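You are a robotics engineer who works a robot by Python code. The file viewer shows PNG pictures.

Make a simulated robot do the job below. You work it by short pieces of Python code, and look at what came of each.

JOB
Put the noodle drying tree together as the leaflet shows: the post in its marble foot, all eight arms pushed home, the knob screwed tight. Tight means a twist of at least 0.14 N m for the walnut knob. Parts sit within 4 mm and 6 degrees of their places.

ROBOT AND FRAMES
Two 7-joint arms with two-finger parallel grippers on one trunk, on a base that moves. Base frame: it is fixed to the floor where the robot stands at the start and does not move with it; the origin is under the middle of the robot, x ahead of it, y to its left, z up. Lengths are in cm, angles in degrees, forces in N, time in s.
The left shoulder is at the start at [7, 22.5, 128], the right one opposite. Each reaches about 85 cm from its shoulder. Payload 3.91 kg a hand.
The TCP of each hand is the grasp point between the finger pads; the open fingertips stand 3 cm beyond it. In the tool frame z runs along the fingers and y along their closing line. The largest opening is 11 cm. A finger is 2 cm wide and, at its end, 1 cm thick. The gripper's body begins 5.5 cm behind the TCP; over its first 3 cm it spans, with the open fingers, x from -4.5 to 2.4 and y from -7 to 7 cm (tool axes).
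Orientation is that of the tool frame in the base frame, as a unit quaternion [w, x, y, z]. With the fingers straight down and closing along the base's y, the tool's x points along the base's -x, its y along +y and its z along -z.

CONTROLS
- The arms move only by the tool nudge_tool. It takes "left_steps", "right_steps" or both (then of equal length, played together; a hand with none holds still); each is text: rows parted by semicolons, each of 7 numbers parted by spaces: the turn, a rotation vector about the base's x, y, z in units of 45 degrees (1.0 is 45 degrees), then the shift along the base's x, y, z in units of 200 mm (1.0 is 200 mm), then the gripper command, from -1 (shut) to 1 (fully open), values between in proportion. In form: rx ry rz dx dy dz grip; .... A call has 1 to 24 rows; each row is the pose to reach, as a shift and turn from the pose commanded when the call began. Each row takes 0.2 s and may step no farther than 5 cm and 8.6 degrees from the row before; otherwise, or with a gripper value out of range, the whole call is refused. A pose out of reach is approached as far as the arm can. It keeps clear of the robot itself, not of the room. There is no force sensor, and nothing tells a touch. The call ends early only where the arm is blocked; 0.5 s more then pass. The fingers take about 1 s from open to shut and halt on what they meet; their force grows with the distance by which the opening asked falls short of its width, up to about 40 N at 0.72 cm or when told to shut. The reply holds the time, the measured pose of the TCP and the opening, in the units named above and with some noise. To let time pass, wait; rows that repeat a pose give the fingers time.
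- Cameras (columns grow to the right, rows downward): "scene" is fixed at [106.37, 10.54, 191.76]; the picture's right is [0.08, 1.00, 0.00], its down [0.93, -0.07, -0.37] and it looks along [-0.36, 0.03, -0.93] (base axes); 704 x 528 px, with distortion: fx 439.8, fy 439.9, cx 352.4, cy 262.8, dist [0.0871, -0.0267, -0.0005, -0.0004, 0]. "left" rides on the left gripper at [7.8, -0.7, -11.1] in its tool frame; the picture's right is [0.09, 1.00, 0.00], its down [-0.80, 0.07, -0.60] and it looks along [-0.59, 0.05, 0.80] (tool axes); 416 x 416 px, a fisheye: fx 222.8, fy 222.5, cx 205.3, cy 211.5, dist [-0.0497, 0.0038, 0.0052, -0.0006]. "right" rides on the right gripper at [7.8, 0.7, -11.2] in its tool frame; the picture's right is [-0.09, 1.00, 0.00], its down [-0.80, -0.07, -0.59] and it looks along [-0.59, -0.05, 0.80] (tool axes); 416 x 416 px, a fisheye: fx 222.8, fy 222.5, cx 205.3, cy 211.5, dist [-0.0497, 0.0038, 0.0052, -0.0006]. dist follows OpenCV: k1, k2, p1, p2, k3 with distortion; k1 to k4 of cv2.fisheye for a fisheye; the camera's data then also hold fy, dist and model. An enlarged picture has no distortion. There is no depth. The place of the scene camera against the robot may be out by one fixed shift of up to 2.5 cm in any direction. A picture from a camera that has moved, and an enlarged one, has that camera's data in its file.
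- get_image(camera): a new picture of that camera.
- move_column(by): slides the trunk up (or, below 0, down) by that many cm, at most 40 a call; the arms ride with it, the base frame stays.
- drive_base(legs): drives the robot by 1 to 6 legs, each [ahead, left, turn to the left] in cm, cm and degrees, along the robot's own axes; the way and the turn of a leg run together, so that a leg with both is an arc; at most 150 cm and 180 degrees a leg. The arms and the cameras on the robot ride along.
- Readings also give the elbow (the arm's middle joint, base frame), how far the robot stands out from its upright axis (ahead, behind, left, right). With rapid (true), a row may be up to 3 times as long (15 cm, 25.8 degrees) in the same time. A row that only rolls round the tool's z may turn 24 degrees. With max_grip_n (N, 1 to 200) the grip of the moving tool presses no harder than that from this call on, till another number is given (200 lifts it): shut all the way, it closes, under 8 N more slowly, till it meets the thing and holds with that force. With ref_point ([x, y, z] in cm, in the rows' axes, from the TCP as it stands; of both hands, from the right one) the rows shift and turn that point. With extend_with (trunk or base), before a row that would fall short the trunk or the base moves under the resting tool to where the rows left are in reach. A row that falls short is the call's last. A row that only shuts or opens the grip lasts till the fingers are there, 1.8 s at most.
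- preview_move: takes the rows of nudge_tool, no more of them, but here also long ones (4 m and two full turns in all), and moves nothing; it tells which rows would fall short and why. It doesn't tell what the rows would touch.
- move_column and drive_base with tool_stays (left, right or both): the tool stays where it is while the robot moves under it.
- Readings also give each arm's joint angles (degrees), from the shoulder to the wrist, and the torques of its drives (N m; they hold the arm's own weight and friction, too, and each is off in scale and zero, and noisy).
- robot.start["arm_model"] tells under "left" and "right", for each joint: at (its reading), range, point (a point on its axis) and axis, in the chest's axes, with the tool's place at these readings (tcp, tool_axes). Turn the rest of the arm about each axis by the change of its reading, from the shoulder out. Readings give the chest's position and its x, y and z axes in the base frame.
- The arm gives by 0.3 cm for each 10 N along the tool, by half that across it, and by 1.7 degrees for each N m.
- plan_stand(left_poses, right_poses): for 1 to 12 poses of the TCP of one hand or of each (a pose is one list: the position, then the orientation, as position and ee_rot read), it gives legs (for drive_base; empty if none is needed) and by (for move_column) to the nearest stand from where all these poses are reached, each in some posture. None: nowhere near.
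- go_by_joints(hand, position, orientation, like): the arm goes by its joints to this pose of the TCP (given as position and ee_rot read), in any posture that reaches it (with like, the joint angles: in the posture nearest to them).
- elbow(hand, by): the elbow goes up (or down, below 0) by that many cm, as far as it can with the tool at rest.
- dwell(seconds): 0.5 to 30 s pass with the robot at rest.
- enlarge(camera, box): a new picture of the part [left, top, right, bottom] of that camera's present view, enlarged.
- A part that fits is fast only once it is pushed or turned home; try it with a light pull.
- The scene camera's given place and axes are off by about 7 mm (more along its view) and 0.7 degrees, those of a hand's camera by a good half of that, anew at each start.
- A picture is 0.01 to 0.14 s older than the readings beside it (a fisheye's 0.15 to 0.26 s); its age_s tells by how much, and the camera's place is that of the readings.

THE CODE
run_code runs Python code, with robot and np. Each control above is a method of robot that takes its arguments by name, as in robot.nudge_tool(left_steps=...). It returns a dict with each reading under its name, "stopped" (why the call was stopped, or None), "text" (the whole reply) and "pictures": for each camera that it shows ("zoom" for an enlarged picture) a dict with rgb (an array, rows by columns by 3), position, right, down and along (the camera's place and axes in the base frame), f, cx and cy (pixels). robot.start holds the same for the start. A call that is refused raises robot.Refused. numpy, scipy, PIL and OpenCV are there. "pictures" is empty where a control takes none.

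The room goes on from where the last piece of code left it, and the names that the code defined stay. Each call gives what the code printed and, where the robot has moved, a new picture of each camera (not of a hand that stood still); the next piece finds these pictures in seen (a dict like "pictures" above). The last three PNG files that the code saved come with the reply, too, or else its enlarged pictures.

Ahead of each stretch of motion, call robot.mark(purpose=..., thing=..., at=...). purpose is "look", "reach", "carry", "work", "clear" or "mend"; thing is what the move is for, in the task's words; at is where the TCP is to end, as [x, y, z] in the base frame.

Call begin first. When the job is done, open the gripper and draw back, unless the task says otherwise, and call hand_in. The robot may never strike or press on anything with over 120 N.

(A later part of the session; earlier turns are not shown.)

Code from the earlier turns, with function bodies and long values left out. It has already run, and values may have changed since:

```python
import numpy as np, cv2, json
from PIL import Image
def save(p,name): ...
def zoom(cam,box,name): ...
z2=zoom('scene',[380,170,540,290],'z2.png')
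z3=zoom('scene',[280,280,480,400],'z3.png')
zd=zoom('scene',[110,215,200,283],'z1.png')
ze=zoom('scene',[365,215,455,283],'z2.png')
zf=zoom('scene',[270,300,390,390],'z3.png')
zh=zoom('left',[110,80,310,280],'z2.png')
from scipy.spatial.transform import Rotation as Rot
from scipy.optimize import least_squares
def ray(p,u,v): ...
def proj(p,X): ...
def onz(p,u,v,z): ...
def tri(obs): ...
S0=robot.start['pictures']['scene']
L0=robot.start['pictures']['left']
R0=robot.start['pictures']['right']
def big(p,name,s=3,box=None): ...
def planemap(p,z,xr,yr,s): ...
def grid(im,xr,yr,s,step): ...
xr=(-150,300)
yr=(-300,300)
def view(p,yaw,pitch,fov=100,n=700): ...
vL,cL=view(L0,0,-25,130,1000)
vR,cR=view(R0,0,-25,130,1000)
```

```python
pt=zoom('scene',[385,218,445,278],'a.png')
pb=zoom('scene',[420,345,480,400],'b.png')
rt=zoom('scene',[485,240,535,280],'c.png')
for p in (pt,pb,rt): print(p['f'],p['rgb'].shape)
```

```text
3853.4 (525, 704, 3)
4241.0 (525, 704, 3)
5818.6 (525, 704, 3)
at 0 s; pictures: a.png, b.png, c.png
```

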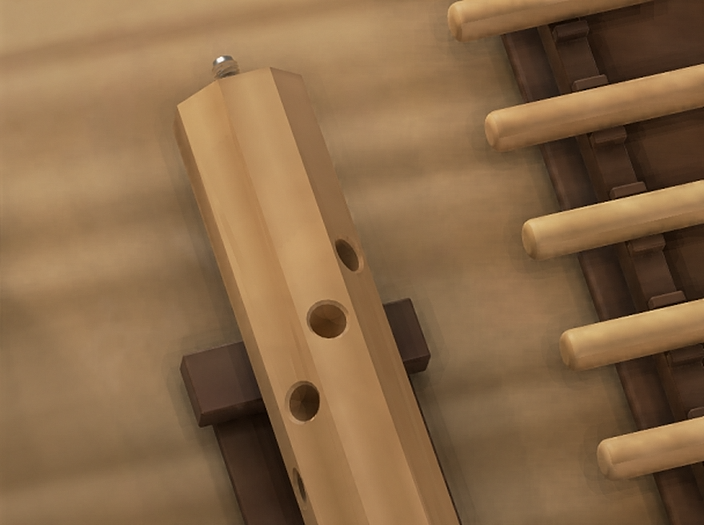

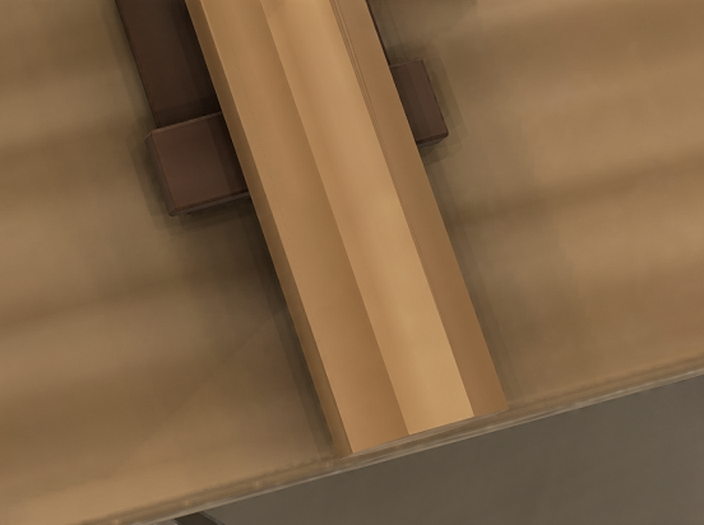

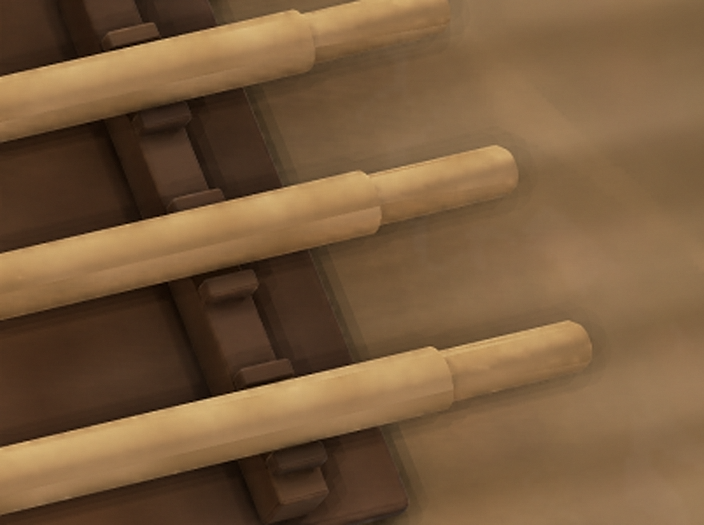

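```python
def postpts(q,zc):
    x0,y0,yaw,L,a,roll,h0,dh=q
    d=np.array([np.cos(yaw),np.sin(yaw),0]); s=np.array([-d[1],d[0],0]); u=np.array([0,0,1.]); T=np.array([x0,y0,zc])
    R=a/np.cos(np.pi/8)
    V=lambda k,t: T+d*t+R*(np.cos(roll+(k-0.5)*np.pi/4)*u+np.sin(roll+(k-0.5)*np.pi/4)*s)
    H=lambda k,t: T+d*t+a*(np.cos(roll+k*np.pi/4)*u+np.sin(roll+k*np.pi/4)*s)
    return V,H,T,d
def res(q,zc):
    V,H,T,d=postpts(q,zc); r=[]
    for k,uv in zip((-1,0,1,2),[(178,106),(218,79),(270,67),(301,74)]): r+=list(proj(pt,V(k,0))-uv)
    for k,uv in zip((-1,0,1,2),[(352,454),(409,434),(473,417),(509,408)]): r+=list(proj(pb,V(k,q[3]))-uv)
    for i,uv in enumerate([(347,255),(327,319),(304,401),(299,486)]): r+=list(proj(pt,H(1-i,q[6]+i*q[7]))-uv)
    return r
for zc in (88,88.5,89):
    s=least_squares(res,[58,27,0.18,40,1.9,0,5,2.3],args=(zc,)); print(zc,s.x,np.degrees(s.x[[2,5]]),np.abs(s.fun).max())
print(s.fun)
# socket
sv=[(341,202),(376,219),(385,260),(365,296),(324,307),(290,288),(280,247),(301,212)]
for z in (90,91):
    P=np.array([onz(zf,u,v,z) for u,v in sv]); c=P.mean(0); print(c,np.linalg.norm(P-c,axis=1),np.degrees(np.arctan2((P-c)[:,1],(P-c)[:,0]))%45)
for z in (88,89):
    print([onz(zf,u,v,z) for u,v in [(122,273),(548,273),(336,58),(336,481)]])
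print([onz(rt,u,v,89.3) for u,v in [(445,376),(590,345),(0,446),(0,513),(500,333),(512,386)]])
```

```text
88 [57.4  27.2   0.19 41.69  1.92 -0.01  6.1   2.  ] [10.69 -0.33] 2.270250377144805
88.5 [57.63 27.12  0.19 41.49  1.91 -0.01  6.07  1.99] [10.69 -0.33] 2.2702503146275035
89 [57.87 27.04  0.19 41.29  1.9  -0.01  6.04  1.98] [10.69 -0.33] 2.2702504236009986
[-0.57 -0.59 -0.66  0.69 -0.91 -0.13  0.22  0.69  1.12 -1.26 -0.33  1.13  0.36 -0.36 -1.3   0.55  2.27 -1.21  1.25  0.43 -1.84  0.11  0.39 -0.07]
[85.95  6.16 90.  ] [2.08 2.18 2.08 2.11 2.11 2.13 2.11 2.1 ] [32.77 34.89 33.7  33.6  32.5  34.93 33.41 33.62]
[86.15  6.2  91.  ] [2.06 2.16 2.06 2.09 2.09 2.11 2.09 2.08] [32.77 34.89 33.7  33.6  32.5  34.93 33.41 33.62]
[array([85.68, -2.4 , 88.  ]), array([86.98, 14.64, 88.  ]), array([77.45,  6.66, 88.  ]), array([94.43,  5.71, 88.  ])]
[array([85.88, -2.27, 89.  ]), array([87.17, 14.6 , 89.  ]), array([77.73,  6.7 , 89.  ]), array([94.54,  5.76, 89.  ])]
[array([70.85, 53.96, 89.3 ]), array([70.44, 56.82, 89.3 ]), array([71.6 , 45.35, 89.3 ]), array([72.91, 45.11, 89.3 ]), array([70.07, 55.18, 89.3 ]), array([71.15, 55.18, 89.3 ])]
at 0 s; pictures: none, as the robot has not moved
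```

```python
AM=robot.start['arm_model']
def rotm(a,t):
    K=np.array([[0,-a[2],a[1]],[a[2],0,-a[0]],[-a[1],a[0],0]]); return np.eye(3)+np.sin(t)*K+(1-np.cos(t))*K@K
MOD={h:dict(at=np.array(AM[h]['at']),rg=np.array(AM[h]['range']),p=np.array(AM[h]['point']),a=np.array([np.array(a)/np.linalg.norm(a) for a in AM[h]['axis']]),tcp=np.array(AM[h]['tcp']),R=Rot.from_matrix(np.array(AM[h]['tool_axes']).T).as_matrix()) for h in AM}
def fk(h,q):
    m=MOD[h];R=np.eye(3);t=np.zeros(3);P=[];A=[]
    for i in range(7):
        P.append(R@m['p'][i]+t);A.append(R@m['a'][i])
        Ri=rotm(m['a'][i],np.radians(q[i]-m['at'][i]))
        t=t+R@(m['p'][i]-Ri@m['p'][i]);R=R@Ri
    return R@m['tcp']+t,R@m['R'],np.array(P),np.array(A)
def ik(h,p,R,q0,it=60,marg=4,center=0.0):
    m=MOD[h];q=np.array(q0,float);lo=m['rg'][:,0]+marg;hi=m['rg'][:,1]-marg;q=np.clip(q,lo,hi)
    for k in range(it):
        x,Rx,P,A=fk(h,q)
        e=np.r_[p-x,20*Rot.from_matrix(R@Rx.T).as_rotvec()]
        if np.linalg.norm(e)<0.02 and (center==0 or k>it//2): return q,True
        J=np.vstack([np.cross(A,x-P).T,20*A.T])
        act=np.ones(7,bool)
        for _ in range(3):
            Ja=J*act
            Jp=Ja.T@np.linalg.inv(Ja@Ja.T+1.0*np.eye(6))
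            dq=Jp@e
            if center and k<it//2:
                u=(q-(lo+hi)/2)/((hi-lo)/2); dq+=(np.eye(7)-Jp@Ja)@(-center*u**5*act)
            dq=np.degrees(dq); dq*=min(1,20/(np.abs(dq).max()+1e-9))
            bad=((q+dq<lo)&(q<=lo+1e-6))|((q+dq>hi)&(q>=hi-1e-6))
            if not (bad&act).any(): break
            act&=~bad
        q=np.clip(q+dq,lo,hi)
    return q,np.linalg.norm(e)<0.1
def Rz(d): return rotm([0,0,1],np.radians(d))
def rodR(yaw,a,roll=0):
    # tenon direction yaw (deg); tool tilted by a towards the tenon; roll about the rod
    t=np.array([np.cos(np.radians(yaw)),np.sin(np.radians(yaw)),0]);dn=np.array([0,0,-1.]);a=np.radians(a)
    z=np.cos(a)*dn+np.sin(a)*t;x=np.cos(a)*t-np.sin(a)*dn
    return rotm(t,np.radians(roll))@np.stack([x,np.cross(z,x),z],1)
rng=np.random.default_rng(0)
def sols(h,p,R,n=8):
    out=[]
    for i in range(n):
        m=MOD[h];q,ok=ik(h,p,R,rng.uniform(m['rg'][:,0],m['rg'][:,1]),center=0.3)
        if ok: out.append(q)
    return out
import time
t=time.time()
for h in('left','right'):
    print(h,fk(h,np.zeros(7))[:2],fk(h,np.zeros(7))[2],fk(h,np.zeros(7))[3])
for yaw in range(-180,180,45):
    S=sols('right',np.array([55,-20,-15.]),rodR(yaw,0),6)
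    print(yaw,[(np.round(q).astype(int).tolist(),np.round(fk('right',q)[2][3]).tolist()) for q in S[:3]])
print(time.time()-t)
```

```text
left (array([  6.85,  22.44, -84.91]), array([[-1., -0.,  0.],
       [-0.,  1.,  0.],
       [-0.,  0., -1.]])) [[  6.55  15.31   0.07]
 [  6.55  22.31   0.08]
 [  6.59  22.32  -8.92]
 [  8.66  22.35 -29.91]
 [  6.76  22.4  -58.41]
 [  6.79  22.41 -65.91]
 [  6.8   22.42 -71.41]] [[ 0. -1. -0.]
 [ 1.  0.  0.]
 [-0. -0.  1.]
 [ 0. -1. -0.]
 [ 1.  0.  0.]
 [ 0. -1. -0.]
 [-0. -0.  1.]]
right (array([  6.84, -22.56, -84.99]), array([[-1., -0.,  0.],
       [-0.,  1.,  0.],
       [-0.,  0., -1.]])) [[  6.55 -15.69   0.02]
 [  6.55 -22.69   0.01]
 [  6.58 -22.67  -8.99]
 [  8.65 -22.65 -29.99]
 [  6.75 -22.6  -58.5 ]
 [  6.78 -22.59 -65.99]
 [  6.8  -22.58 -71.49]] [[ 0. -1. -0.]
 [-1. -0. -0.]
 [ 0.  0. -1.]
 [ 0. -1. -0.]
 [-1. -0. -0.]
 [ 0. -1. -0.]
 [ 0.  0. -1.]]
-180 []
-135 []
-90 []
-45 [([126, 26, -128, 82, -75, 34, 5], [30.0, -35.0, 15.0])]
0 []
45 [([126, 26, -128, 82, -75, 34, -85], [30.0, -35.0, 15.0])]
90 [([127, 25, -130, 83, -73, 36, -129], [29.0, -34.0, 16.0])]
135 []
1.3225467205047607
at 0 s; pictures: none, as the robot has not moved
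```

```python
def allsol(h,p,R,step=4,marg=3):
    # all postures (approx), chest axes
    sg=1 if h=='left' else -1
    S=np.array([6.55,22.31,0.08]) if sg>0 else np.array([6.55,-22.69,0.01])
    R0=np.diag([-1.,1,-1]); B=R@R0.T      # rotation of last link
    W6=p-19.0*R[:,2]
    g6=np.radians(np.arange(-115+marg,115-marg+.1,step/2));g7=np.radians(np.arange(-172+marg,172-marg+.1,step/2))
    def ev(q6,q7):
        c,s=np.cos(-sg*q7),np.sin(-sg*q7)
        ex=c[...,None]*B[:,0]+s[...,None]*B[:,1]; ey=-s[...,None]*B[:,0]+c[...,None]*B[:,1]; ez=B[:,2]
        c,s=np.cos(q6)[...,None],np.sin(q6)[...,None]  # undo rotation about -y
        x5=c*ex-s*ez; z5=s*ex+c*ez; y5=ey
        W5=W6+7.5*z5; v=S-W5
        th=np.arctan2((v*y5).sum(-1),(v*z5).sum(-1))  # forearm z = cos z5+ sin y5
        th=np.where(np.abs(th)>np.pi/2,th-np.sign(th)*np.pi,th)
        z4=np.cos(th)[...,None]*z5+np.sin(th)[...,None]*y5
        E=W5+28.5*z4+2.0*x5
        return np.linalg.norm(E-S,axis=-1)-30.07,th*sg,E,x5,z4
    Q6,Q7=np.meshgrid(g6,g7,indexing='ij');F=ev(Q6,Q7)[0]
    c6=[];c7=[]
    i,j=np.where((F[:-1]*F[1:]<0)&(np.abs(F[:-1]-F[1:])<5));k=(j%2==0);i,j=i[k],j[k];w=F[i,j]/(F[i,j]-F[i+1,j]);c6+=list(g6[i]+w*(g6[1]-g6[0]));c7+=list(g7[j])
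    i,j=np.where((F[:,:-1]*F[:,1:]<0)&(np.abs(F[:,:-1]-F[:,1:])<5));k=(i%2==0);i,j=i[k],j[k];w=F[i,j]/(F[i,j]-F[i,j+1]);c7+=list(g7[j]+w*(g7[1]-g7[0]));c6+=list(g6[i])
    if not c6: return np.zeros((0,10))
    c6=np.array(c6);c7=np.array(c7);_,q5,E,x4,z4=ev(c6,c7)
    u=S-E; ang=np.arctan2((u*x4).sum(1),(u*z4).sum(1)); q4=ang+np.arctan2(2,30)
    c,s=np.cos(q4)[:,None],np.sin(q4)[:,None]
    x3=c*x4-s*z4;z3=s*x4+c*z4
    out=[]
    for br in (0,1):
        s2=np.clip(-sg*z3[:,1],-1,1); q2=np.arcsin(s2) if br==0 else np.pi-np.arcsin(s2)
        c2=np.cos(q2); q1=np.arctan2(-z3[:,0]/c2,z3[:,2]/c2)
        x2=np.stack([np.cos(q1),0*q1,np.sin(q1)],1); y2=np.cross(z3,x2)
        q3=sg*np.arctan2((x3*y2).sum(1),(x3*x2).sum(1))
        Q=np.degrees(np.stack([q1,q2,q3,q4,q5,c6,c7],1)); rg=MOD[h]['rg']
        ok=((Q>rg[:,0]+marg)&(Q<rg[:,1]-marg)).all(1)
        out.append(np.c_[Q,E][ok])
    return np.vstack(out)
def margin(h,Q):
    rg=MOD[h]['rg']; return np.minimum(Q[...,:7]-rg[:,0],rg[:,1]-Q[...,:7]).min(-1)
for h in('left','right'):
    A=allsol(h,MOD[h]['tcp'],MOD[h]['R']); print(len(A)); i=np.abs(A[:,:7]-MOD[h]['at']).sum(1).argmin(); print(A[i],MOD[h]['at'])
    for q in A[np.argsort(A[:,6])][::6]: print(np.round(q),np.round(np.linalg.norm(fk(h,q[:7])[0]-MOD[h]['tcp']),1))
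```

```text
11
[-31.15 130.25  26.51  95.52 -74.37  32.   120.17  18.46  44.63  16.33] [-31.58 129.98  26.93  95.44 -74.68  31.82 120.04]
[ 130.  -15.  120.   97.   67.   36. -169.   30.   16.   18.] 0.2
[-31. 130.  27.  96. -74.  32. 120.  18.  45.  16.] 0.2
7
[ 135.84   19.37  -90.86  120.12  -78.41   44.   -164.87   26.75  -30.75   20.77] [ 137.39   19.36  -92.55  120.38  -76.34   44.82 -164.38]
[ 135.   19.  -90.  120.  -79.   44. -165.   27.  -31.   21.] 0.1
[ 163.   15. -117.  124.  -41.   54. -153.   16.  -29.   28.] 0.1
at 0 s; pictures: none, as the robot has not moved
```

```python
# local frame: origin foot centre, X ahead (robot at far side looks at table), Y left, z world
def tochest(st,p,R):
    bx,by,bh,cz=st; Rb=Rz(-bh); return Rb@(np.array(p)-[bx,by,cz]),Rb@R
def best(h,st,p,R,step=8):
    A=allsol(h,*tochest(st,p,R),step=step,marg=2)
    if len(A)==0: return -1,None
    m=margin(h,A); i=m.argmax(); return m[i],A[i]
def holepose(az,z,a,roll,r=13.5):
    R=rodR(az+180,a,roll); return np.array([r*np.cos(np.radians(az)),r*np.sin(np.radians(az)),z])-1.2*R[:,2],R
t=time.time()
for st in [(-49,5,0,144),(-49,-10,30,144),(-49,15,0,144),(-49,0,30,144)]:
    print(st)
    for az in range(0,360,45):
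        row=[]
        for z in (109,123):
            row.append([int(best('right',st,*holepose(az,z,30,roll))[0]) for roll in (-60,-40,-20,0,20,40,60)])
        print('  ',az,row)
print(time.time()-t)
```

```text
(-49, 5, 0, 144)
   0 [[-1, -1, -1, -1, -1, -1, -1], [-1, -1, -1, -1, -1, -1, -1]]
   45 [[-1, -1, -1, -1, -1, -1, -1], [-1, -1, -1, -1, -1, -1, -1]]
   90 [[-1, -1, -1, -1, -1, 4, 4], [-1, -1, -1, -1, -1, -1, -1]]
   135 [[-1, -1, -1, -1, 10, 22, 28], [-1, -1, -1, 3, 6, 6, 13]]
   180 [[-1, -1, 2, 15, 9, 11, 17], [-1, -1, 8, 5, -1, -1, -1]]
   225 [[17, 12, 9, 15, 23, 34, 46], [-1, -1, -1, 5, 13, 23, 32]]
   270 [[29, 14, 26, 31, 21, 4, 4], [13, 17, 22, 22, 18, -1, 4]]
   315 [[34, 23, 14, -1, -1, -1, -1], [22, 14, 9, -1, -1, -1, -1]]
(-49, -10, 30, 144)
   0 [[35, 24, 4, 4, -1, -1, -1], [32, 20, 3, -1, -1, -1, -1]]
   45 [[-1, -1, -1, -1, -1, -1, -1], [-1, -1, -1, -1, -1, -1, -1]]
   90 [[-1, -1, -1, -1, -1, -1, -1], [-1, -1, -1, -1, -1, -1, -1]]
   135 [[-1, -1, -1, 4, 4, 7, 7], [-1, -1, -1, 4, 7, 6, -1]]
   180 [[-1, -1, 4, 12, 11, 7, 12], [-1, -1, 7, 8, -1, -1, -1]]
   225 [[9, 8, 4, 3, 7, 15, 26], [-1, -1, -1, -1, -1, -1, 10]]
   270 [[14, 12, 16, 25, 24, 27, 18], [-1, -1, 6, 16, 29, 26, 18]]
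   315 [[33, 16, 8, 10, -1, -1, -1], [14, 18, 20, 13, -1, -1, -1]]
(-49, 15, 0, 144)
   0 [[-1, -1, -1, -1, -1, -1, -1], [-1, -1, -1, -1, -1, -1, -1]]
   45 [[-1, -1, -1, -1, 4, 3, 3], [-1, -1, -1, -1, -1, -1, -1]]
   90 [[-1, -1, -1, -1, -1, 3, 3], [-1, -1, -1, -1, -1, -1, -1]]
   135 [[-1, -1, 2, 10, 15, 17, 19], [-1, -1, 5, 12, 12, 3, -1]]
   180 [[-1, -1, 10, 6, 6, 10, 19], [-1, 6, -1, -1, -1, -1, -1]]
   225 [[13, 6, 10, 18, 27, 32, 33], [-1, -1, -1, 6, 17, 30, 31]]
   270 [[32, 14, 17, 23, 14, 4, -1], [14, 21, 30, 21, 8, -1, -1]]
   315 [[38, 28, 20, -1, -1, -1, -1], [29, 20, 14, 2, -1, -1, -1]]
(-49, 0, 30, 144)
   0 [[29, 21, 8, -1, -1, -1, -1], [23, 10, -1, -1, -1, -1, -1]]
   45 [[-1, -1, -1, -1, 4, 3, 4], [-1, -1, -1, -1, -1, -1, -1]]
   90 [[-1, -1, -1, 3, 4, -1, -1], [-1, -1, -1, -1, 5, -1, -1]]
   135 [[-1, -1, 8, 7, 12, 8, 18], [-1, -1, 10, 16, 15, 6, 4]]
   180 [[-1, 2, 7, 3, -1, -1, 6], [-1, 3, -1, -1, -1, -1, -1]]
   225 [[8, -1, -1, -1, 6, 16, 28], [-1, -1, -1, -1, -1, 4, 14]]
   270 [[15, 14, 16, 26, 39, 13, -1], [-1, -1, 7, 18, 29, 27, 21]]
   315 [[33, 22, 17, 8, -1, -1, -1], [22, 18, 18, 14, -1, -1, -1]]
0.8332269191741943
at 0 s; pictures: none, as the robot has not moved
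```

```python
def pickpose(X,a,roll,L=13):
    R=rodR(-90,a,roll); return np.array([X,-52.4+L,89.3])-1.2*R[:,2],R
def holdR(az,pitch=0,camdown=True):
    z=-np.array([np.cos(np.radians(az)),np.sin(np.radians(az)),0]);dn=np.array([0,0,-1.]);b=np.radians(pitch)
    x=dn*np.cos(b)-z*np.sin(b); z=z*np.cos(b)+dn*np.sin(b)
    if not camdown: x=-x
    return np.stack([x,np.cross(z,x),z],1)
for st in [(-48,-10,0,135),(-48,-15,20,135),(-48,-25,20,135),(-48,-20,35,135),(-48,-30,35,135),(-48,-20,35,144),(-48,-20,35,125)]:
    print(st)
    for a in (15,30):
        print('  pick a',a,[[int(best('right',st,*pickpose(X,a,roll))[0]) for roll in (-20,-10,0,10,20)] for X in (7,20,32)])
    for az in (180,225,270,315):
        print('  ins',az,[[int(best('right',st,*holepose(az,z,30,roll))[0]) for roll in (-40,-20,0,20,40)] for z in (109,123)])
    for pitch in (0,20):
        print('  hold',pitch,[(az,int(best('left',st,[0,0,102],holdR(az,pitch))[0])) for az in range(45,271,22)])
```

```text
(-48, -10, 0, 135)
  pick a 15 [[17, 13, 20, 29, 39], [-1, -1, -1, 32, 42], [-1, -1, -1, -1, -1]]
  pick a 30 [[17, 13, 17, 24, 32], [-1, -1, -1, 25, 38], [-1, -1, -1, -1, -1]]
  ins 180 [[-1, -1, 6, 18, 13], [-1, -1, 12, 18, 8]]
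  ins 225 [[8, 13, 14, 18, 24], [9, 11, 12, 15, 20]]
  ins 270 [[19, 28, 28, 29, 22], [15, 26, 28, 27, 21]]
  ins 315 [[13, 18, 9, -1, -1], [18, 18, 6, -1, -1]]
  hold 0 [(45, -1), (67, 28), (89, 53), (111, 51), (133, 40), (155, 36), (177, 36), (199, 22), (221, 2), (243, -1), (265, -1)]
  hold 20 [(45, 16), (67, 40), (89, 53), (111, 42), (133, 32), (155, 26), (177, 28), (199, 19), (221, -1), (243, -1), (265, -1)]
(-48, -15, 20, 135)
  pick a 15 [[17, 15, 18, 24, 36], [-1, 26, 30, 35, 42], [-1, -1, -1, -1, 21]]
  pick a 30 [[11, 9, 11, 18, 24], [-1, 23, 28, 32, 37], [-1, -1, -1, -1, -1]]
  ins 180 [[-1, -1, 9, 14, 9], [-1, 3, 17, 12, 2]]
  ins 225 [[-1, 6, 4, 6, 11], [-1, 4, 2, 4, 7]]
  ins 270 [[8, 15, 26, 27, 28], [2, 13, 24, 23, 22]]
  ins 315 [[10, 18, 18, 4, -1], [18, 18, 13, 4, -1]]
  hold 0 [(45, -1), (67, -1), (89, 38), (111, 58), (133, 54), (155, 46), (177, 42), (199, 25), (221, 5), (243, -1), (265, -1)]
  hold 20 [(45, -1), (67, 21), (89, 44), (111, 59), (133, 46), (155, 37), (177, 37), (199, 25), (221, 11), (243, -1), (265, -1)]
(-48, -25, 20, 135)
  pick a 15 [[10, 12, 18, 20, 28], [-1, 24, 29, 32, 39], [-1, -1, -1, -1, -1]]
  pick a 30 [[5, 7, 7, 12, 17], [-1, 20, 27, 29, 32], [-1, -1, -1, -1, -1]]
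  ins 180 [[-1, -1, -1, 12, 26], [-1, -1, 3, 16, 22]]
  ins 225 [[-1, 11, 19, 19, 21], [6, 15, 18, 15, 17]]
  ins 270 [[19, 24, 34, 35, 33], [14, 22, 33, 31, 29]]
  ins 315 [[18, 26, 19, -1, -1], [26, 26, 18, 4, -1]]
  hold 0 [(45, -1), (67, -1), (89, 23), (111, 53), (133, 60), (155, 49), (177, 43), (199, 33), (221, 14), (243, -1), (265, -1)]
  hold 20 [(45, -1), (67, 12), (89, 40), (111, 54), (133, 51), (155, 41), (177, 35), (199, 38), (221, 19), (243, 3), (265, -1)]
(-48, -20, 35, 135)
  pick a 15 [[22, 18, 14, 23, 34], [18, 22, 27, 29, 39], [-1, -1, -1, 34, 47]]
  pick a 30 [[15, 10, 10, 16, 22], [16, 22, 22, 24, 31], [-1, -1, -1, 22, 39]]
  ins 180 [[-1, 3, 13, 15, 8], [-1, 4, 14, 12, -1]]
  ins 225 [[2, 4, -1, -1, 5], [-1, -1, -1, -1, -1]]
  ins 270 [[2, 8, 17, 24, 26], [-1, 4, 17, 28, 30]]
  ins 315 [[19, 18, 18, 7, -1], [26, 24, 11, -1, -1]]
  hold 0 [(45, -1), (67, -1), (89, -1), (111, 37), (133, 48), (155, 50), (177, 43), (199, 27), (221, 10), (243, 3), (265, -1)]
  hold 20 [(45, -1), (67, -1), (89, 23), (111, 40), (133, 51), (155, 49), (177, 45), (199, 34), (221, 22), (243, 8), (265, -1)]
(-48, -30, 35, 135)
  pick a 15 [[15, 14, 13, 18, 26], [16, 17, 20, 26, 35], [-1, -1, -1, 27, 44]]
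  pick a 30 [[11, 8, 8, 9, 13], [13, 18, 18, 20, 25], [-1, -1, -1, -1, 28]]
  ins 180 [[-1, -1, 5, 13, 26], [-1, -1, 7, 18, 20]]
  ins 225 [[-1, 14, 16, 14, 16], [7, 17, 15, 12, 10]]
  ins 270 [[14, 18, 28, 32, 33], [9, 16, 19, 29, 30]]
  ins 315 [[18, 26, 26, 4, -1], [26, 24, 18, 6, -1]]
  hold 0 [(45, -1), (67, -1), (89, -1), (111, 32), (133, 51), (155, 56), (177, 53), (199, 37), (221, 17), (243, 9), (265, 2)]
  hold 20 [(45, -1), (67, -1), (89, -1), (111, 41), (133, 55), (155, 55), (177, 47), (199, 48), (221, 32), (243, 15), (265, 5)]
(-48, -20, 35, 144)
  pick a 15 [[20, 21, 30, 40, 45], [-1, 32, 40, 46, 54], [-1, -1, -1, -1, 13]]
  pick a 30 [[21, 16, 23, 30, 37], [-1, 27, 36, 42, 46], [-1, -1, -1, -1, -1]]
  ins 180 [[-1, -1, 10, 20, 18], [-1, 4, 16, 12, 3]]
  ins 225 [[-1, 13, 9, 10, 16], [6, 2, -1, -1, 2]]
  ins 270 [[11, 17, 25, 30, 28], [-1, 6, 16, 26, 24]]
  ins 315 [[15, 14, 18, 10, -1], [23, 19, 20, -1, -1]]
  hold 0 [(45, -1), (67, -1), (89, -1), (111, -1), (133, 37), (155, 41), (177, 35), (199, 21), (221, 3), (243, -1), (265, -1)]
  hold 20 [(45, -1), (67, -1), (89, -1), (111, 31), (133, 43), (155, 47), (177, 42), (199, 30), (221, 15), (243, 4), (265, -1)]
(-48, -20, 35, 125)
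  pick a 15 [[18, 17, 23, 26, 22], [12, 23, 24, 20, 21], [-1, -1, 26, 31, 35]]
  pick a 30 [[14, 10, 10, 9, 9], [19, 24, 18, 15, 15], [-1, -1, 23, 29, 32]]
  ins 180 [[-1, 5, 18, 12, -1], [-1, -1, 8, 12, 6]]
  ins 225 [[6, -1, -1, -1, -1], [-1, 4, 6, 5, 5]]
  ins 270 [[-1, 4, 16, 28, 26], [-1, 12, 23, 21, 24]]
  ins 315 [[26, 23, 12, -1, -1], [26, 21, 4, -1, -1]]
  hold 0 [(45, -1), (67, -1), (89, 28), (111, 46), (133, 54), (155, 43), (177, 40), (199, 27), (221, 10), (243, -1), (265, -1)]
  hold 20 [(45, -1), (67, -1), (89, 31), (111, 46), (133, 49), (155, 39), (177, 33), (199, 38), (221, 17), (243, -1), (265, -1)]
at 0 s; pictures: none, as the robot has not moved
```

```python
for i in range(3):
    r=robot.get_image(camera='left'); print({k:v for k,v in r.items() if k!='pictures'}); print({k:v for k,v in r['pictures']['left'].items() if k in('position','right','along')})
def height(p,base,uv):
    o,d=ray(p,*uv); t=((base-o)[:2]@d[:2])/(d[:2]@d[:2]); return o+t*d
b=onz(zd,557,420,88); print(b,height(zd,b,(480,333)))
e1=np.array([np.cos(np.radians(10.2)),np.sin(np.radians(10.2)),0]);e2=np.array([-e1[1],e1[0],0]);ez=np.array([0,0,1.])
def onplane(p,uv,P0,n):
    o,d=ray(p,*uv); return o+d*((P0-o)@n)/(d@n)
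print('chimney',onplane(zd,(350,295),b,e1),'peak',onplane(zd,(122,297),b,e1), b@e1)
k=onz(zd,313,238,88.8);print(k,k@e1,np.linalg.norm(onz(zd,254,238,88.8)-onz(zd,373,238,88.8)))
kz=zoom('scene',[132,230,168,262],'a.png')
kl=zoom('scene',[296,160,320,178],'b.png')
print(robot.plan_stand(left_poses=[[57.5,-36.6,90,0,0,1,0]]))
```

```text
{'stopped': None, 'text': 'taken', 'taken': ''}
{'position': array([ 40.21,  38.92, 124.25]), 'right': array([-0.09,  1.  , -0.  ]), 'along': array([ 0.59,  0.05, -0.8 ])}
{'stopped': None, 'text': 'taken', 'taken': ''}
{'position': array([ 40.21,  38.92, 124.25]), 'right': array([-0.09,  1.  , -0.  ]), 'along': array([ 0.59,  0.05, -0.8 ])}
{'stopped': None, 'text': 'taken', 'taken': ''}
{'position': array([ 40.21,  38.92, 124.25]), 'right': array([-0.09,  1.  , -0.  ]), 'along': array([ 0.59,  0.05, -0.8 ])}
[ 64.24 -28.57  88.  ] [ 64.09 -28.41  95.08]
chimney [ 64.57 -30.44  99.6 ] peak [ 65.49 -35.52 102.56] 58.16027016017097
[ 57.54 -36.62  88.8 ] 50.148006869316625 3.891371024190092
{'stopped': None, 'text': 'legs: [[15.0, -30.0, 0.0]]\nby: 0.0', 'legs': [[15.0, -30.0, 0.0]], 'by': 0.0, 'pictures': {}}
at 0 s; pictures: scene, a.png, b.png
```

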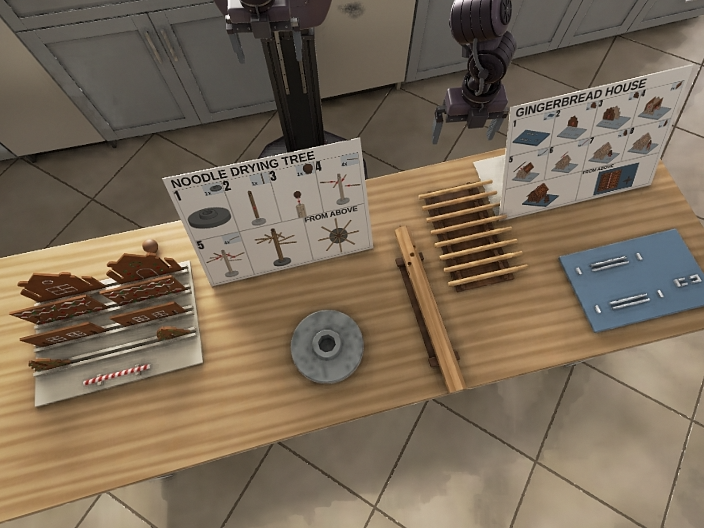

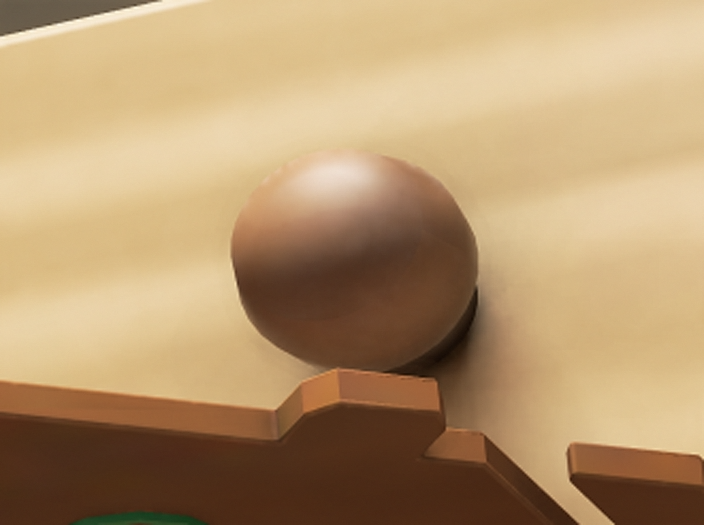

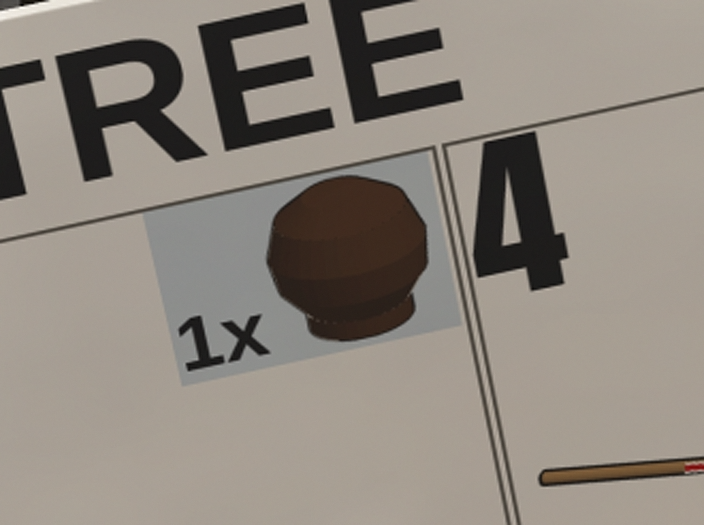

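```python
RD=dict(robot.start); GR={'left':1.0,'right':1.0}; LOG=[]
def upd(r):
    for k,v in r.items():
        if k not in('pictures',): RD[k]=v
    LOG.append({k:v for k,v in r.items() if k not in('pictures','text')})
    if r.get('stopped'): print('STOPPED:',r['stopped'])
    return r
def pose(h):
    q=RD[h+'_ee_rot']; return np.array(RD[h+'_position'],float),Rot.from_quat([q[1],q[2],q[3],q[0]]).as_matrix()
def quat(R):
    q=Rot.from_matrix(R).as_quat(); return [float(q[3]),float(q[0]),float(q[1]),float(q[2])]
def rv(R): return np.degrees(Rot.from_matrix(R).as_rotvec())
def op(cm): return float(np.clip(cm/5.5-1,-1,1))
def show(hs=('left','right')):
    for h in hs:
        p,R=pose(h); print(h,p,'x',R[:,0],'z',R[:,2],'open',RD[h+'_opening'],'q',RD[h+'_joint angles'],'elbow',RD[h+'_elbow'])
    print('t',RD['t'],'base',RD['robot x, y, heading'],'chest',RD['chest position'])
from scipy.ndimage import uniform_filter1d
def path(p0,R0,g0,wps,v=4.0,w=7.5,rnd=1.5,ramp=2.0,roll=None):
    # dense smooth path through waypoints (p,R,g); returns rows of (p,R,g)
    K=[(np.array(p0,float),R0,g0)]
    for wp in wps:
        K.append((K[-1][0] if wp[0] is None else np.array(wp[0],float),K[-1][1] if wp[1] is None else wp[1],K[-1][2] if len(wp)<3 or wp[2] is None else wp[2]))
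    P=[];Q=[];G=[];N=20
    for a,b in zip(K[:-1],K[1:]):
        r=Rot.from_matrix(b[1]@a[1].T).as_rotvec()
        n=max(2,int(np.ceil(N*max(np.linalg.norm(b[0]-a[0])/v,np.degrees(np.linalg.norm(r))/w,0.3))))
        for s in np.arange(n)/n:
            P.append(a[0]+(b[0]-a[0])*s);Q.append((Rot.from_rotvec(r*s)*Rot.from_matrix(a[1])).as_quat());G.append(a[2]+(b[2]-a[2])*s)
    P.append(K[-1][0]);Q.append(Rot.from_matrix(K[-1][1]).as_quat());G.append(K[-1][2])
    Q=np.array(Q)
    for i in range(1,len(Q)):
        if Q[i]@Q[i-1]<0: Q[i]=-Q[i]
    M=np.c_[np.array(P),Q,np.array(G)]; k=max(1,int(N*rnd))
    M=np.vstack([np.repeat(M[:1],k//2+1,0),M,np.repeat(M[-1:],k//2+1,0)]); M=uniform_filter1d(M,k,axis=0,mode='nearest')
    n=int(np.ceil((len(M)-1)/N)); idx=np.round(np.arange(1,n+1)/n*(len(M)-1)).astype(int)
    return [(M[i,:3],Rot.from_quat(M[i,3:7]).as_matrix(),float(np.clip(M[i,7],-1,1))) for i in idx]
def txt(rows,p0,R0):
    return '; '.join(' '.join('%.5f'%x for x in np.r_[rv(R@R0.T)/45,(p-p0)/20,g]) for p,R,g in rows)
def play(rows,**kw):
    # rows: {hand:[(p,R,g)]}, first is relative to the measured pose
    n=max(len(v) for v in rows.values()); rows={h:v+[v[-1]]*(n-len(v)) for h,v in rows.items()}
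    ref={h:pose(h) for h in rows}; nc=int(np.ceil(n/24)); cuts=np.round(np.arange(nc+1)*n/nc).astype(int)
    for a,b in zip(cuts[:-1],cuts[1:]):
        r=upd(robot.nudge_tool(**{h+'_steps':txt(v[a:b],*ref[h]) for h,v in rows.items()},**kw))
        for h,v in rows.items(): ref[h]=v[b-1][:2]; GR[h]=v[b-1][2]
        if r['stopped']: print(r['text']); break
    return r
def plan(h,wps,**kw): return path(*pose(h),GR[h],wps,**kw)
def prev(rows):
    d={}
    for h,v in rows.items():
        idx=np.unique(np.round(np.linspace(0,len(v)-1,min(24,len(v)))).astype(int)); d[h+'_steps']=txt([v[i] for i in idx],*pose(h))
    r=robot.preview_move(**d); print(r['text']); return r
def legs_to(pts):
    x,y,hd=RD['robot x, y, heading']; L=[]
    for X,Y,H in pts:
        d=Rz(-hd)@np.array([X-x,Y-y,0]); th=np.radians(H-hd)
        L.append([float(d[0]),float(d[1]),float(H-hd)]); x,y,hd=X,Y,H
    return L
def uv(u,v,z=0): return u*e1+v*e2+z*ez
robot.mark(purpose='reach',thing='walnut knob',at=[57.5,-36.6,90])
upd(robot.move_column(by=15))
b=uv(6,-76)
L=legs_to([(b[0],b[1],10.2)]);print(L)
r=upd(robot.drive_base(legs=L)); print(r['text']); show()
```

```text
[[18.788580227486033, -73.83932514521, 9.799999999999999]]
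t: 7.0
left_position: [65.52, -23.94, 128.18]
left_ee_rot: [0.0, -0.081, 0.997, -0.001]
left_opening: 10.99
left_joint angles: [-31.5, 130.2, 26.9, 95.3, -74.8, 32.1, 120.0]
left_joint torques: [13.27, 8.59, 6.49, -3.43, -0.17, -0.09, -0.03]
left_elbow: [35.79, -23.52, 158.94]
right_position: [55.01, -66.52, 136.46]
right_ee_rot: [0.0, -0.082, 0.997, 0.0]
right_opening: 11.0
right_joint angles: [137.6, 19.5, -92.5, 120.4, -76.5, 45.1, -164.5]
right_joint torques: [10.35, 3.62, 4.74, -4.96, -0.08, 0.06, 0.12]
right_elbow: [55.81, -96.76, 164.04]
trunk travel left (down, up): [-92.3, 1.7]
robot x, y, heading: [24.34, -71.05, 9.4]
stands out: [53.3, 26.5, 52.8, 36.3]
chest position: [24.98, -70.69, 142.83]
chest axes: [[0.9864, 0.1641, -0.0038], [-0.1641, 0.9864, -0.0007], [0.0036, 0.0013, 1.0]]
left [ 65.52 -23.94 128.18] x [-0.99 -0.16  0.  ] z [ 0. -0. -1.] open 10.99 q [-31.5, 130.2, 26.9, 95.3, -74.8, 32.1, 120.0] elbow [35.79, -23.52, 158.94]
right [ 55.01 -66.52 136.46] x [-0.99 -0.16 -0.  ] z [ 0.  0. -1.] open 11.0 q [137.6, 19.5, -92.5, 120.4, -76.5, 45.1, -164.5] elbow [55.81, -96.76, 164.04]
t 7.0 base [24.34, -71.05, 9.4] chest [24.98, -70.69, 142.83]
at 7 s; pictures: scene, right, left
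```

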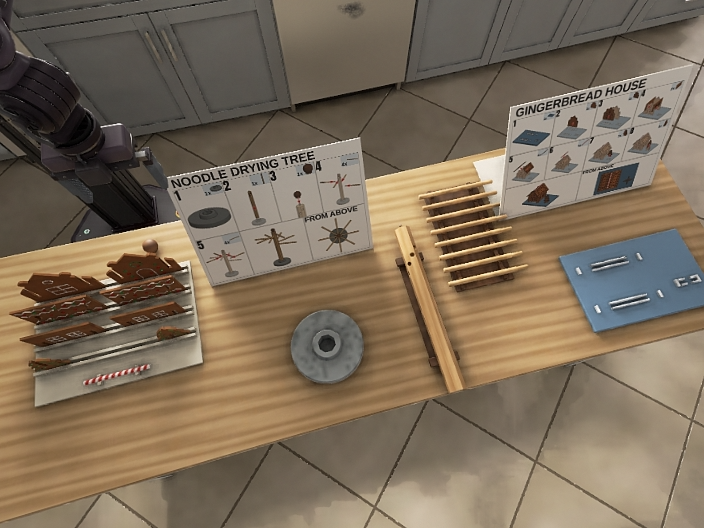

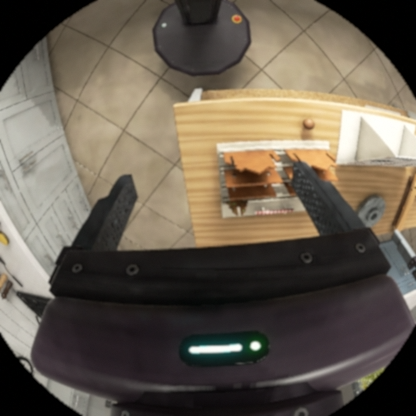

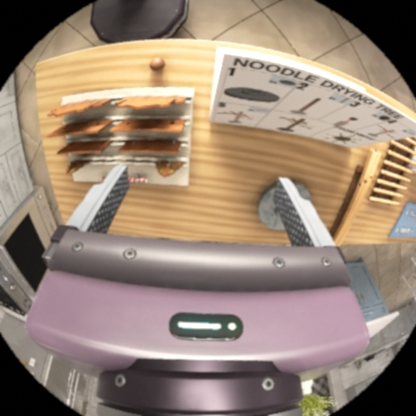

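```python
def legs_to(pts):
    x,y,hd=RD['robot x, y, heading']; L=[]
    for X,Y,H in pts:
        dh=(H-hd+180)%360-180
        d=Rz(-hd-dh/2)@np.array([X-x,Y-y,0])/np.sinc(np.radians(dh/2)/np.pi)
        L.append([float(d[0]),float(d[1]),float(dh)]); x,y,hd=X,Y,H
    return L
PIC={}
def snap(cam,box=None,name=None,key=None,s=1):
    if box is None: p=robot.get_image(camera=cam)['pictures'][cam]
    else: p=robot.enlarge(camera=cam,box=[int(round(b)) for b in box])['pictures']['zoom']
    p=dict(p); p['cam']=cam
    if cam!='scene': p['tool']=pose(cam)
    if key: PIC[key]=p
    if name: big(p,name,s)
    return p
def look(cam,X,half,name=None,key=None,s=None):
    full=snap(cam); u,v=proj(full,X); W,H=full['rgb'].shape[1::-1]
    hw=half*(W/H); u=np.clip(u,hw,W-hw); v=np.clip(v,half,H-half)
    return snap(cam,[u-hw,v-half,u+hw,v+half],name,key,s or (1 if cam=='scene' else 2))
for p,c in ((S0,'scene'),(z2,'scene'),(z3,'scene'),(zd,'scene'),(ze,'scene'),(zf,'scene'),(pt,'scene'),(pb,'scene'),(rt,'scene'),(kz,'scene'),(L0,'left'),(zh,'left'),(R0,'right')):
    p['cam']=c
    if c!='scene':
        q=robot.start[c+'_ee_rot']; p['tool']=(np.array(robot.start[c+'_position']),Rot.from_quat([q[1],q[2],q[3],q[0]]).as_matrix())
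L1=snap('left');R1=snap('right')
kl1=look('left',[58,-36.6,88.8],35,'a.png')
kr1=look('right',[58,-36.6,88.8],35,'b.png')
ll1=snap('left',[250,120,416,250],'c.png',s=2)
```

```text
at 7 s; pictures: a.png, b.png, c.png
```

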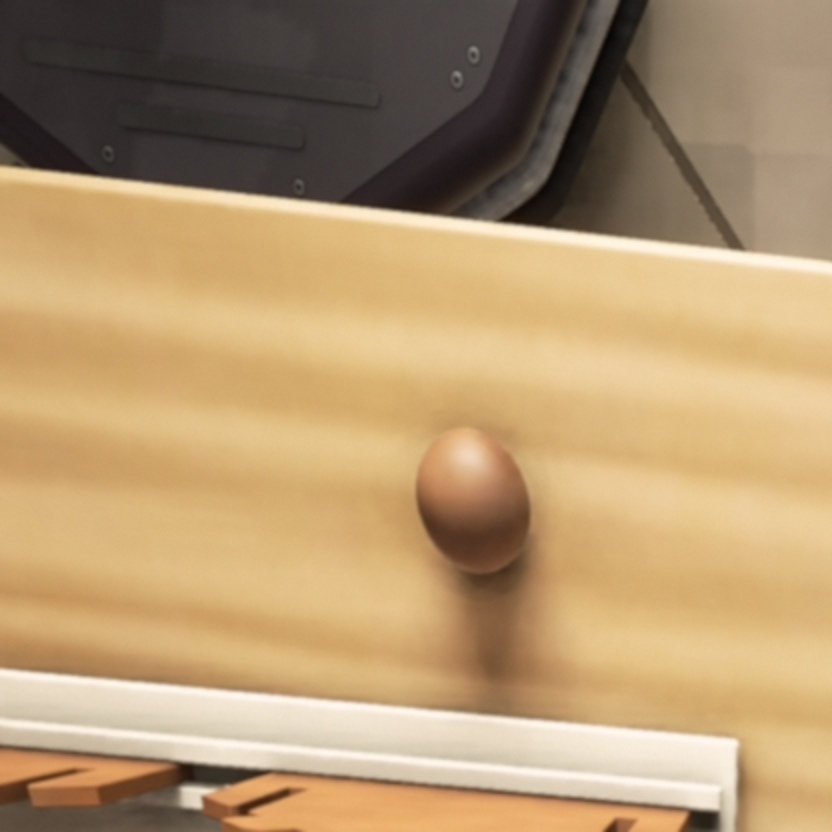

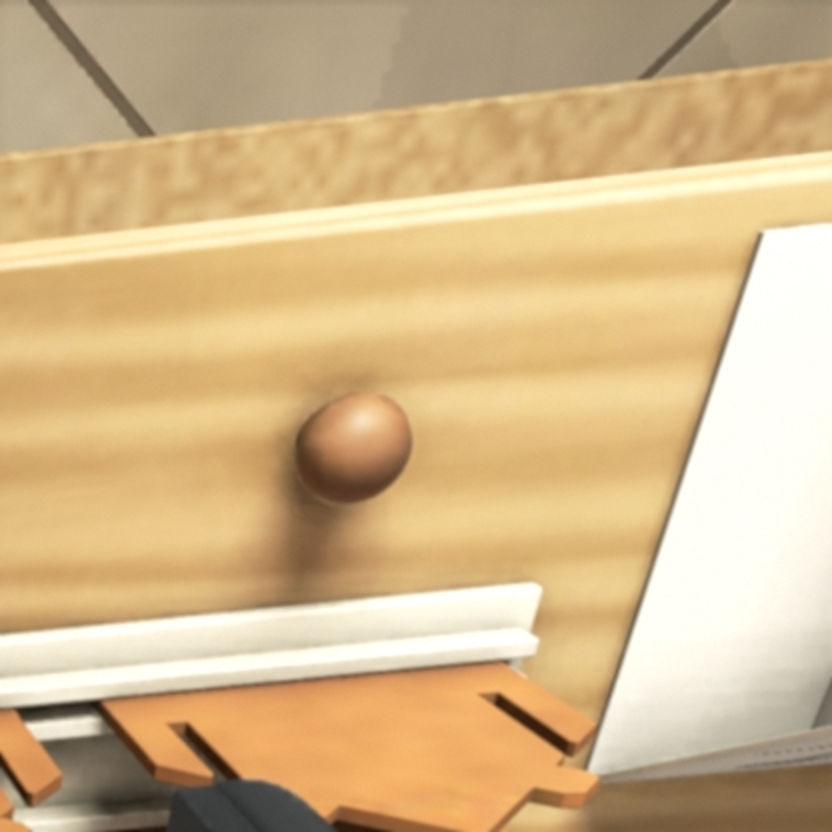

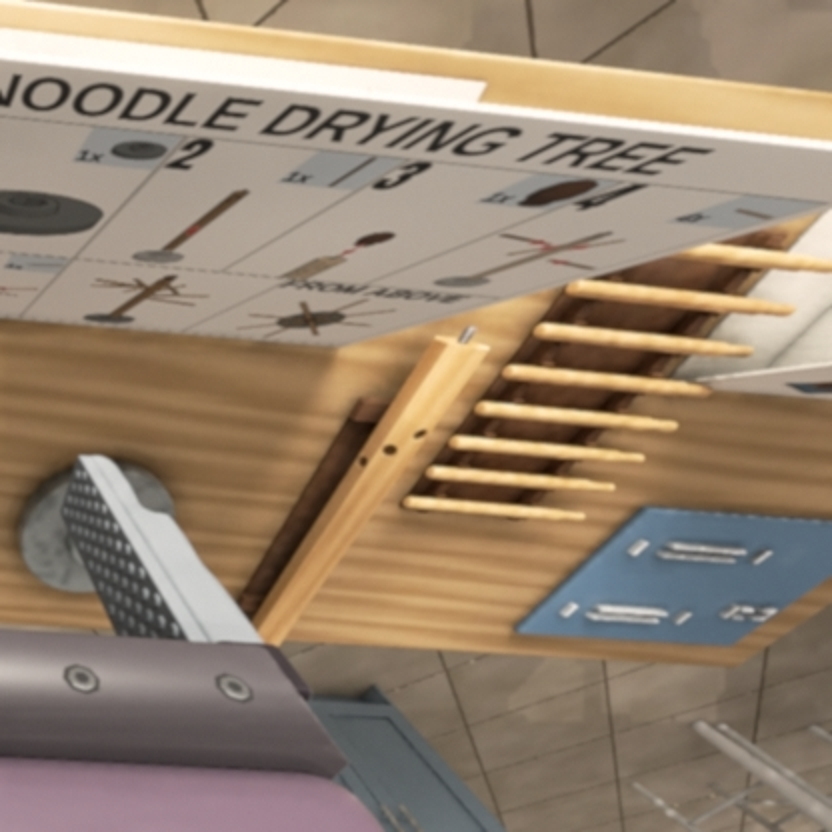

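```python
def h2(u,v): return ((u+0.5)/2-0.5,(v+0.5)/2-0.5)
print(tri([(kl1,*h2(473,500)),(kr1,*h2(354,447))]))
print(tri([(kl1,*h2(473,500)),(kr1,*h2(354,447)),(kz,355,262)]))
print('tray corner',tri([(kl1,*h2(738,740)),(kr1,*h2(540,585))]),tri([(kl1,*h2(738,740)),(kr1,*h2(540,585)),(zd,612,354)]))
print('hole1',tri([(ll1,*h2(420,433)),(pt,327,319)]),tri([(ll1,*h2(420,433)),(pt,327,319),(zh,93,274)]))
print('hole2',tri([(ll1,*h2(390,450)),(pt,304,401)]),tri([(ll1,*h2(390,450)),(zh,86,292)]))
print('stud',tri([(ll1,*h2(470,330)),(pt,223,62)]))
print('rod7',tri([(ll1,*h2(405,503)),(z2,307,499)]),tri([(ll1,*h2(583,516)),(z2,647,420)]))
print('island',onz(ll1,*h2(372,700),0),onz(ll1,*h2(310,700),0), 'rack?',onz(ll1,*h2(700,727),0),onz(ll1,*h2(637,787),0))
vL,cL=view(L1,10,-25,130,1000);Image.fromarray(vL).save('a.png')
vR,cR=view(R1,-30,-35,130,1000);Image.fromarray(vR).save('b.png')
xr=(-50,350);yr=(-300,300)
Image.fromarray(grid(planemap(R1,0,xr,yr,1.6),xr,yr,1.6,50)).save('c.png')
```

```text
(array([ 57.38, -36.54,  88.56]), [0.49205401968332246, 0.4920540196833461])
(array([ 57.42, -36.6 ,  88.6 ]), [0.44337594688312293, 0.5444899770890126, 0.12746144216211444])
tray corner (array([ 61.65, -27.13,  87.43]), [0.47902470743391035, 0.4790247074339011]) (array([ 61.7 , -27.13,  87.35]), [0.4382436994616106, 0.5215755123436955, 0.0889786757955481])
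hole1 (array([66.57, 28.06, 91.99]), [0.41450866353710875, 0.41450866353709204]) (array([65.99, 28.86, 90.37]), [1.1866616514025832, 0.5265456045495708, 0.8686701875359034])
hole2 (array([68.82, 27.17, 91.58]), [0.4259046034315766, 0.42590460343157815]) (array([68.88, 28.02, 89.89]), [0.6865412683831674, 0.6865412683831749])
stud (array([57.79, 26.29, 90.5 ]), [0.5204711101818315, 0.5204711101818263])
rod7 (array([74.11, 36.38, 89.22]), [0.5862492989981092, 0.5862492989981072]) (array([70.76, 56.53, 89.17]), [0.4279177124900267, 0.42791771249002053])
island [183.96 205.97   0.  ] [190.1  182.03   0.  ] rack? [164.74 352.2    0.  ] [206.71 374.39   0.  ]
at 7 s; pictures: a.png, b.png, c.png
```

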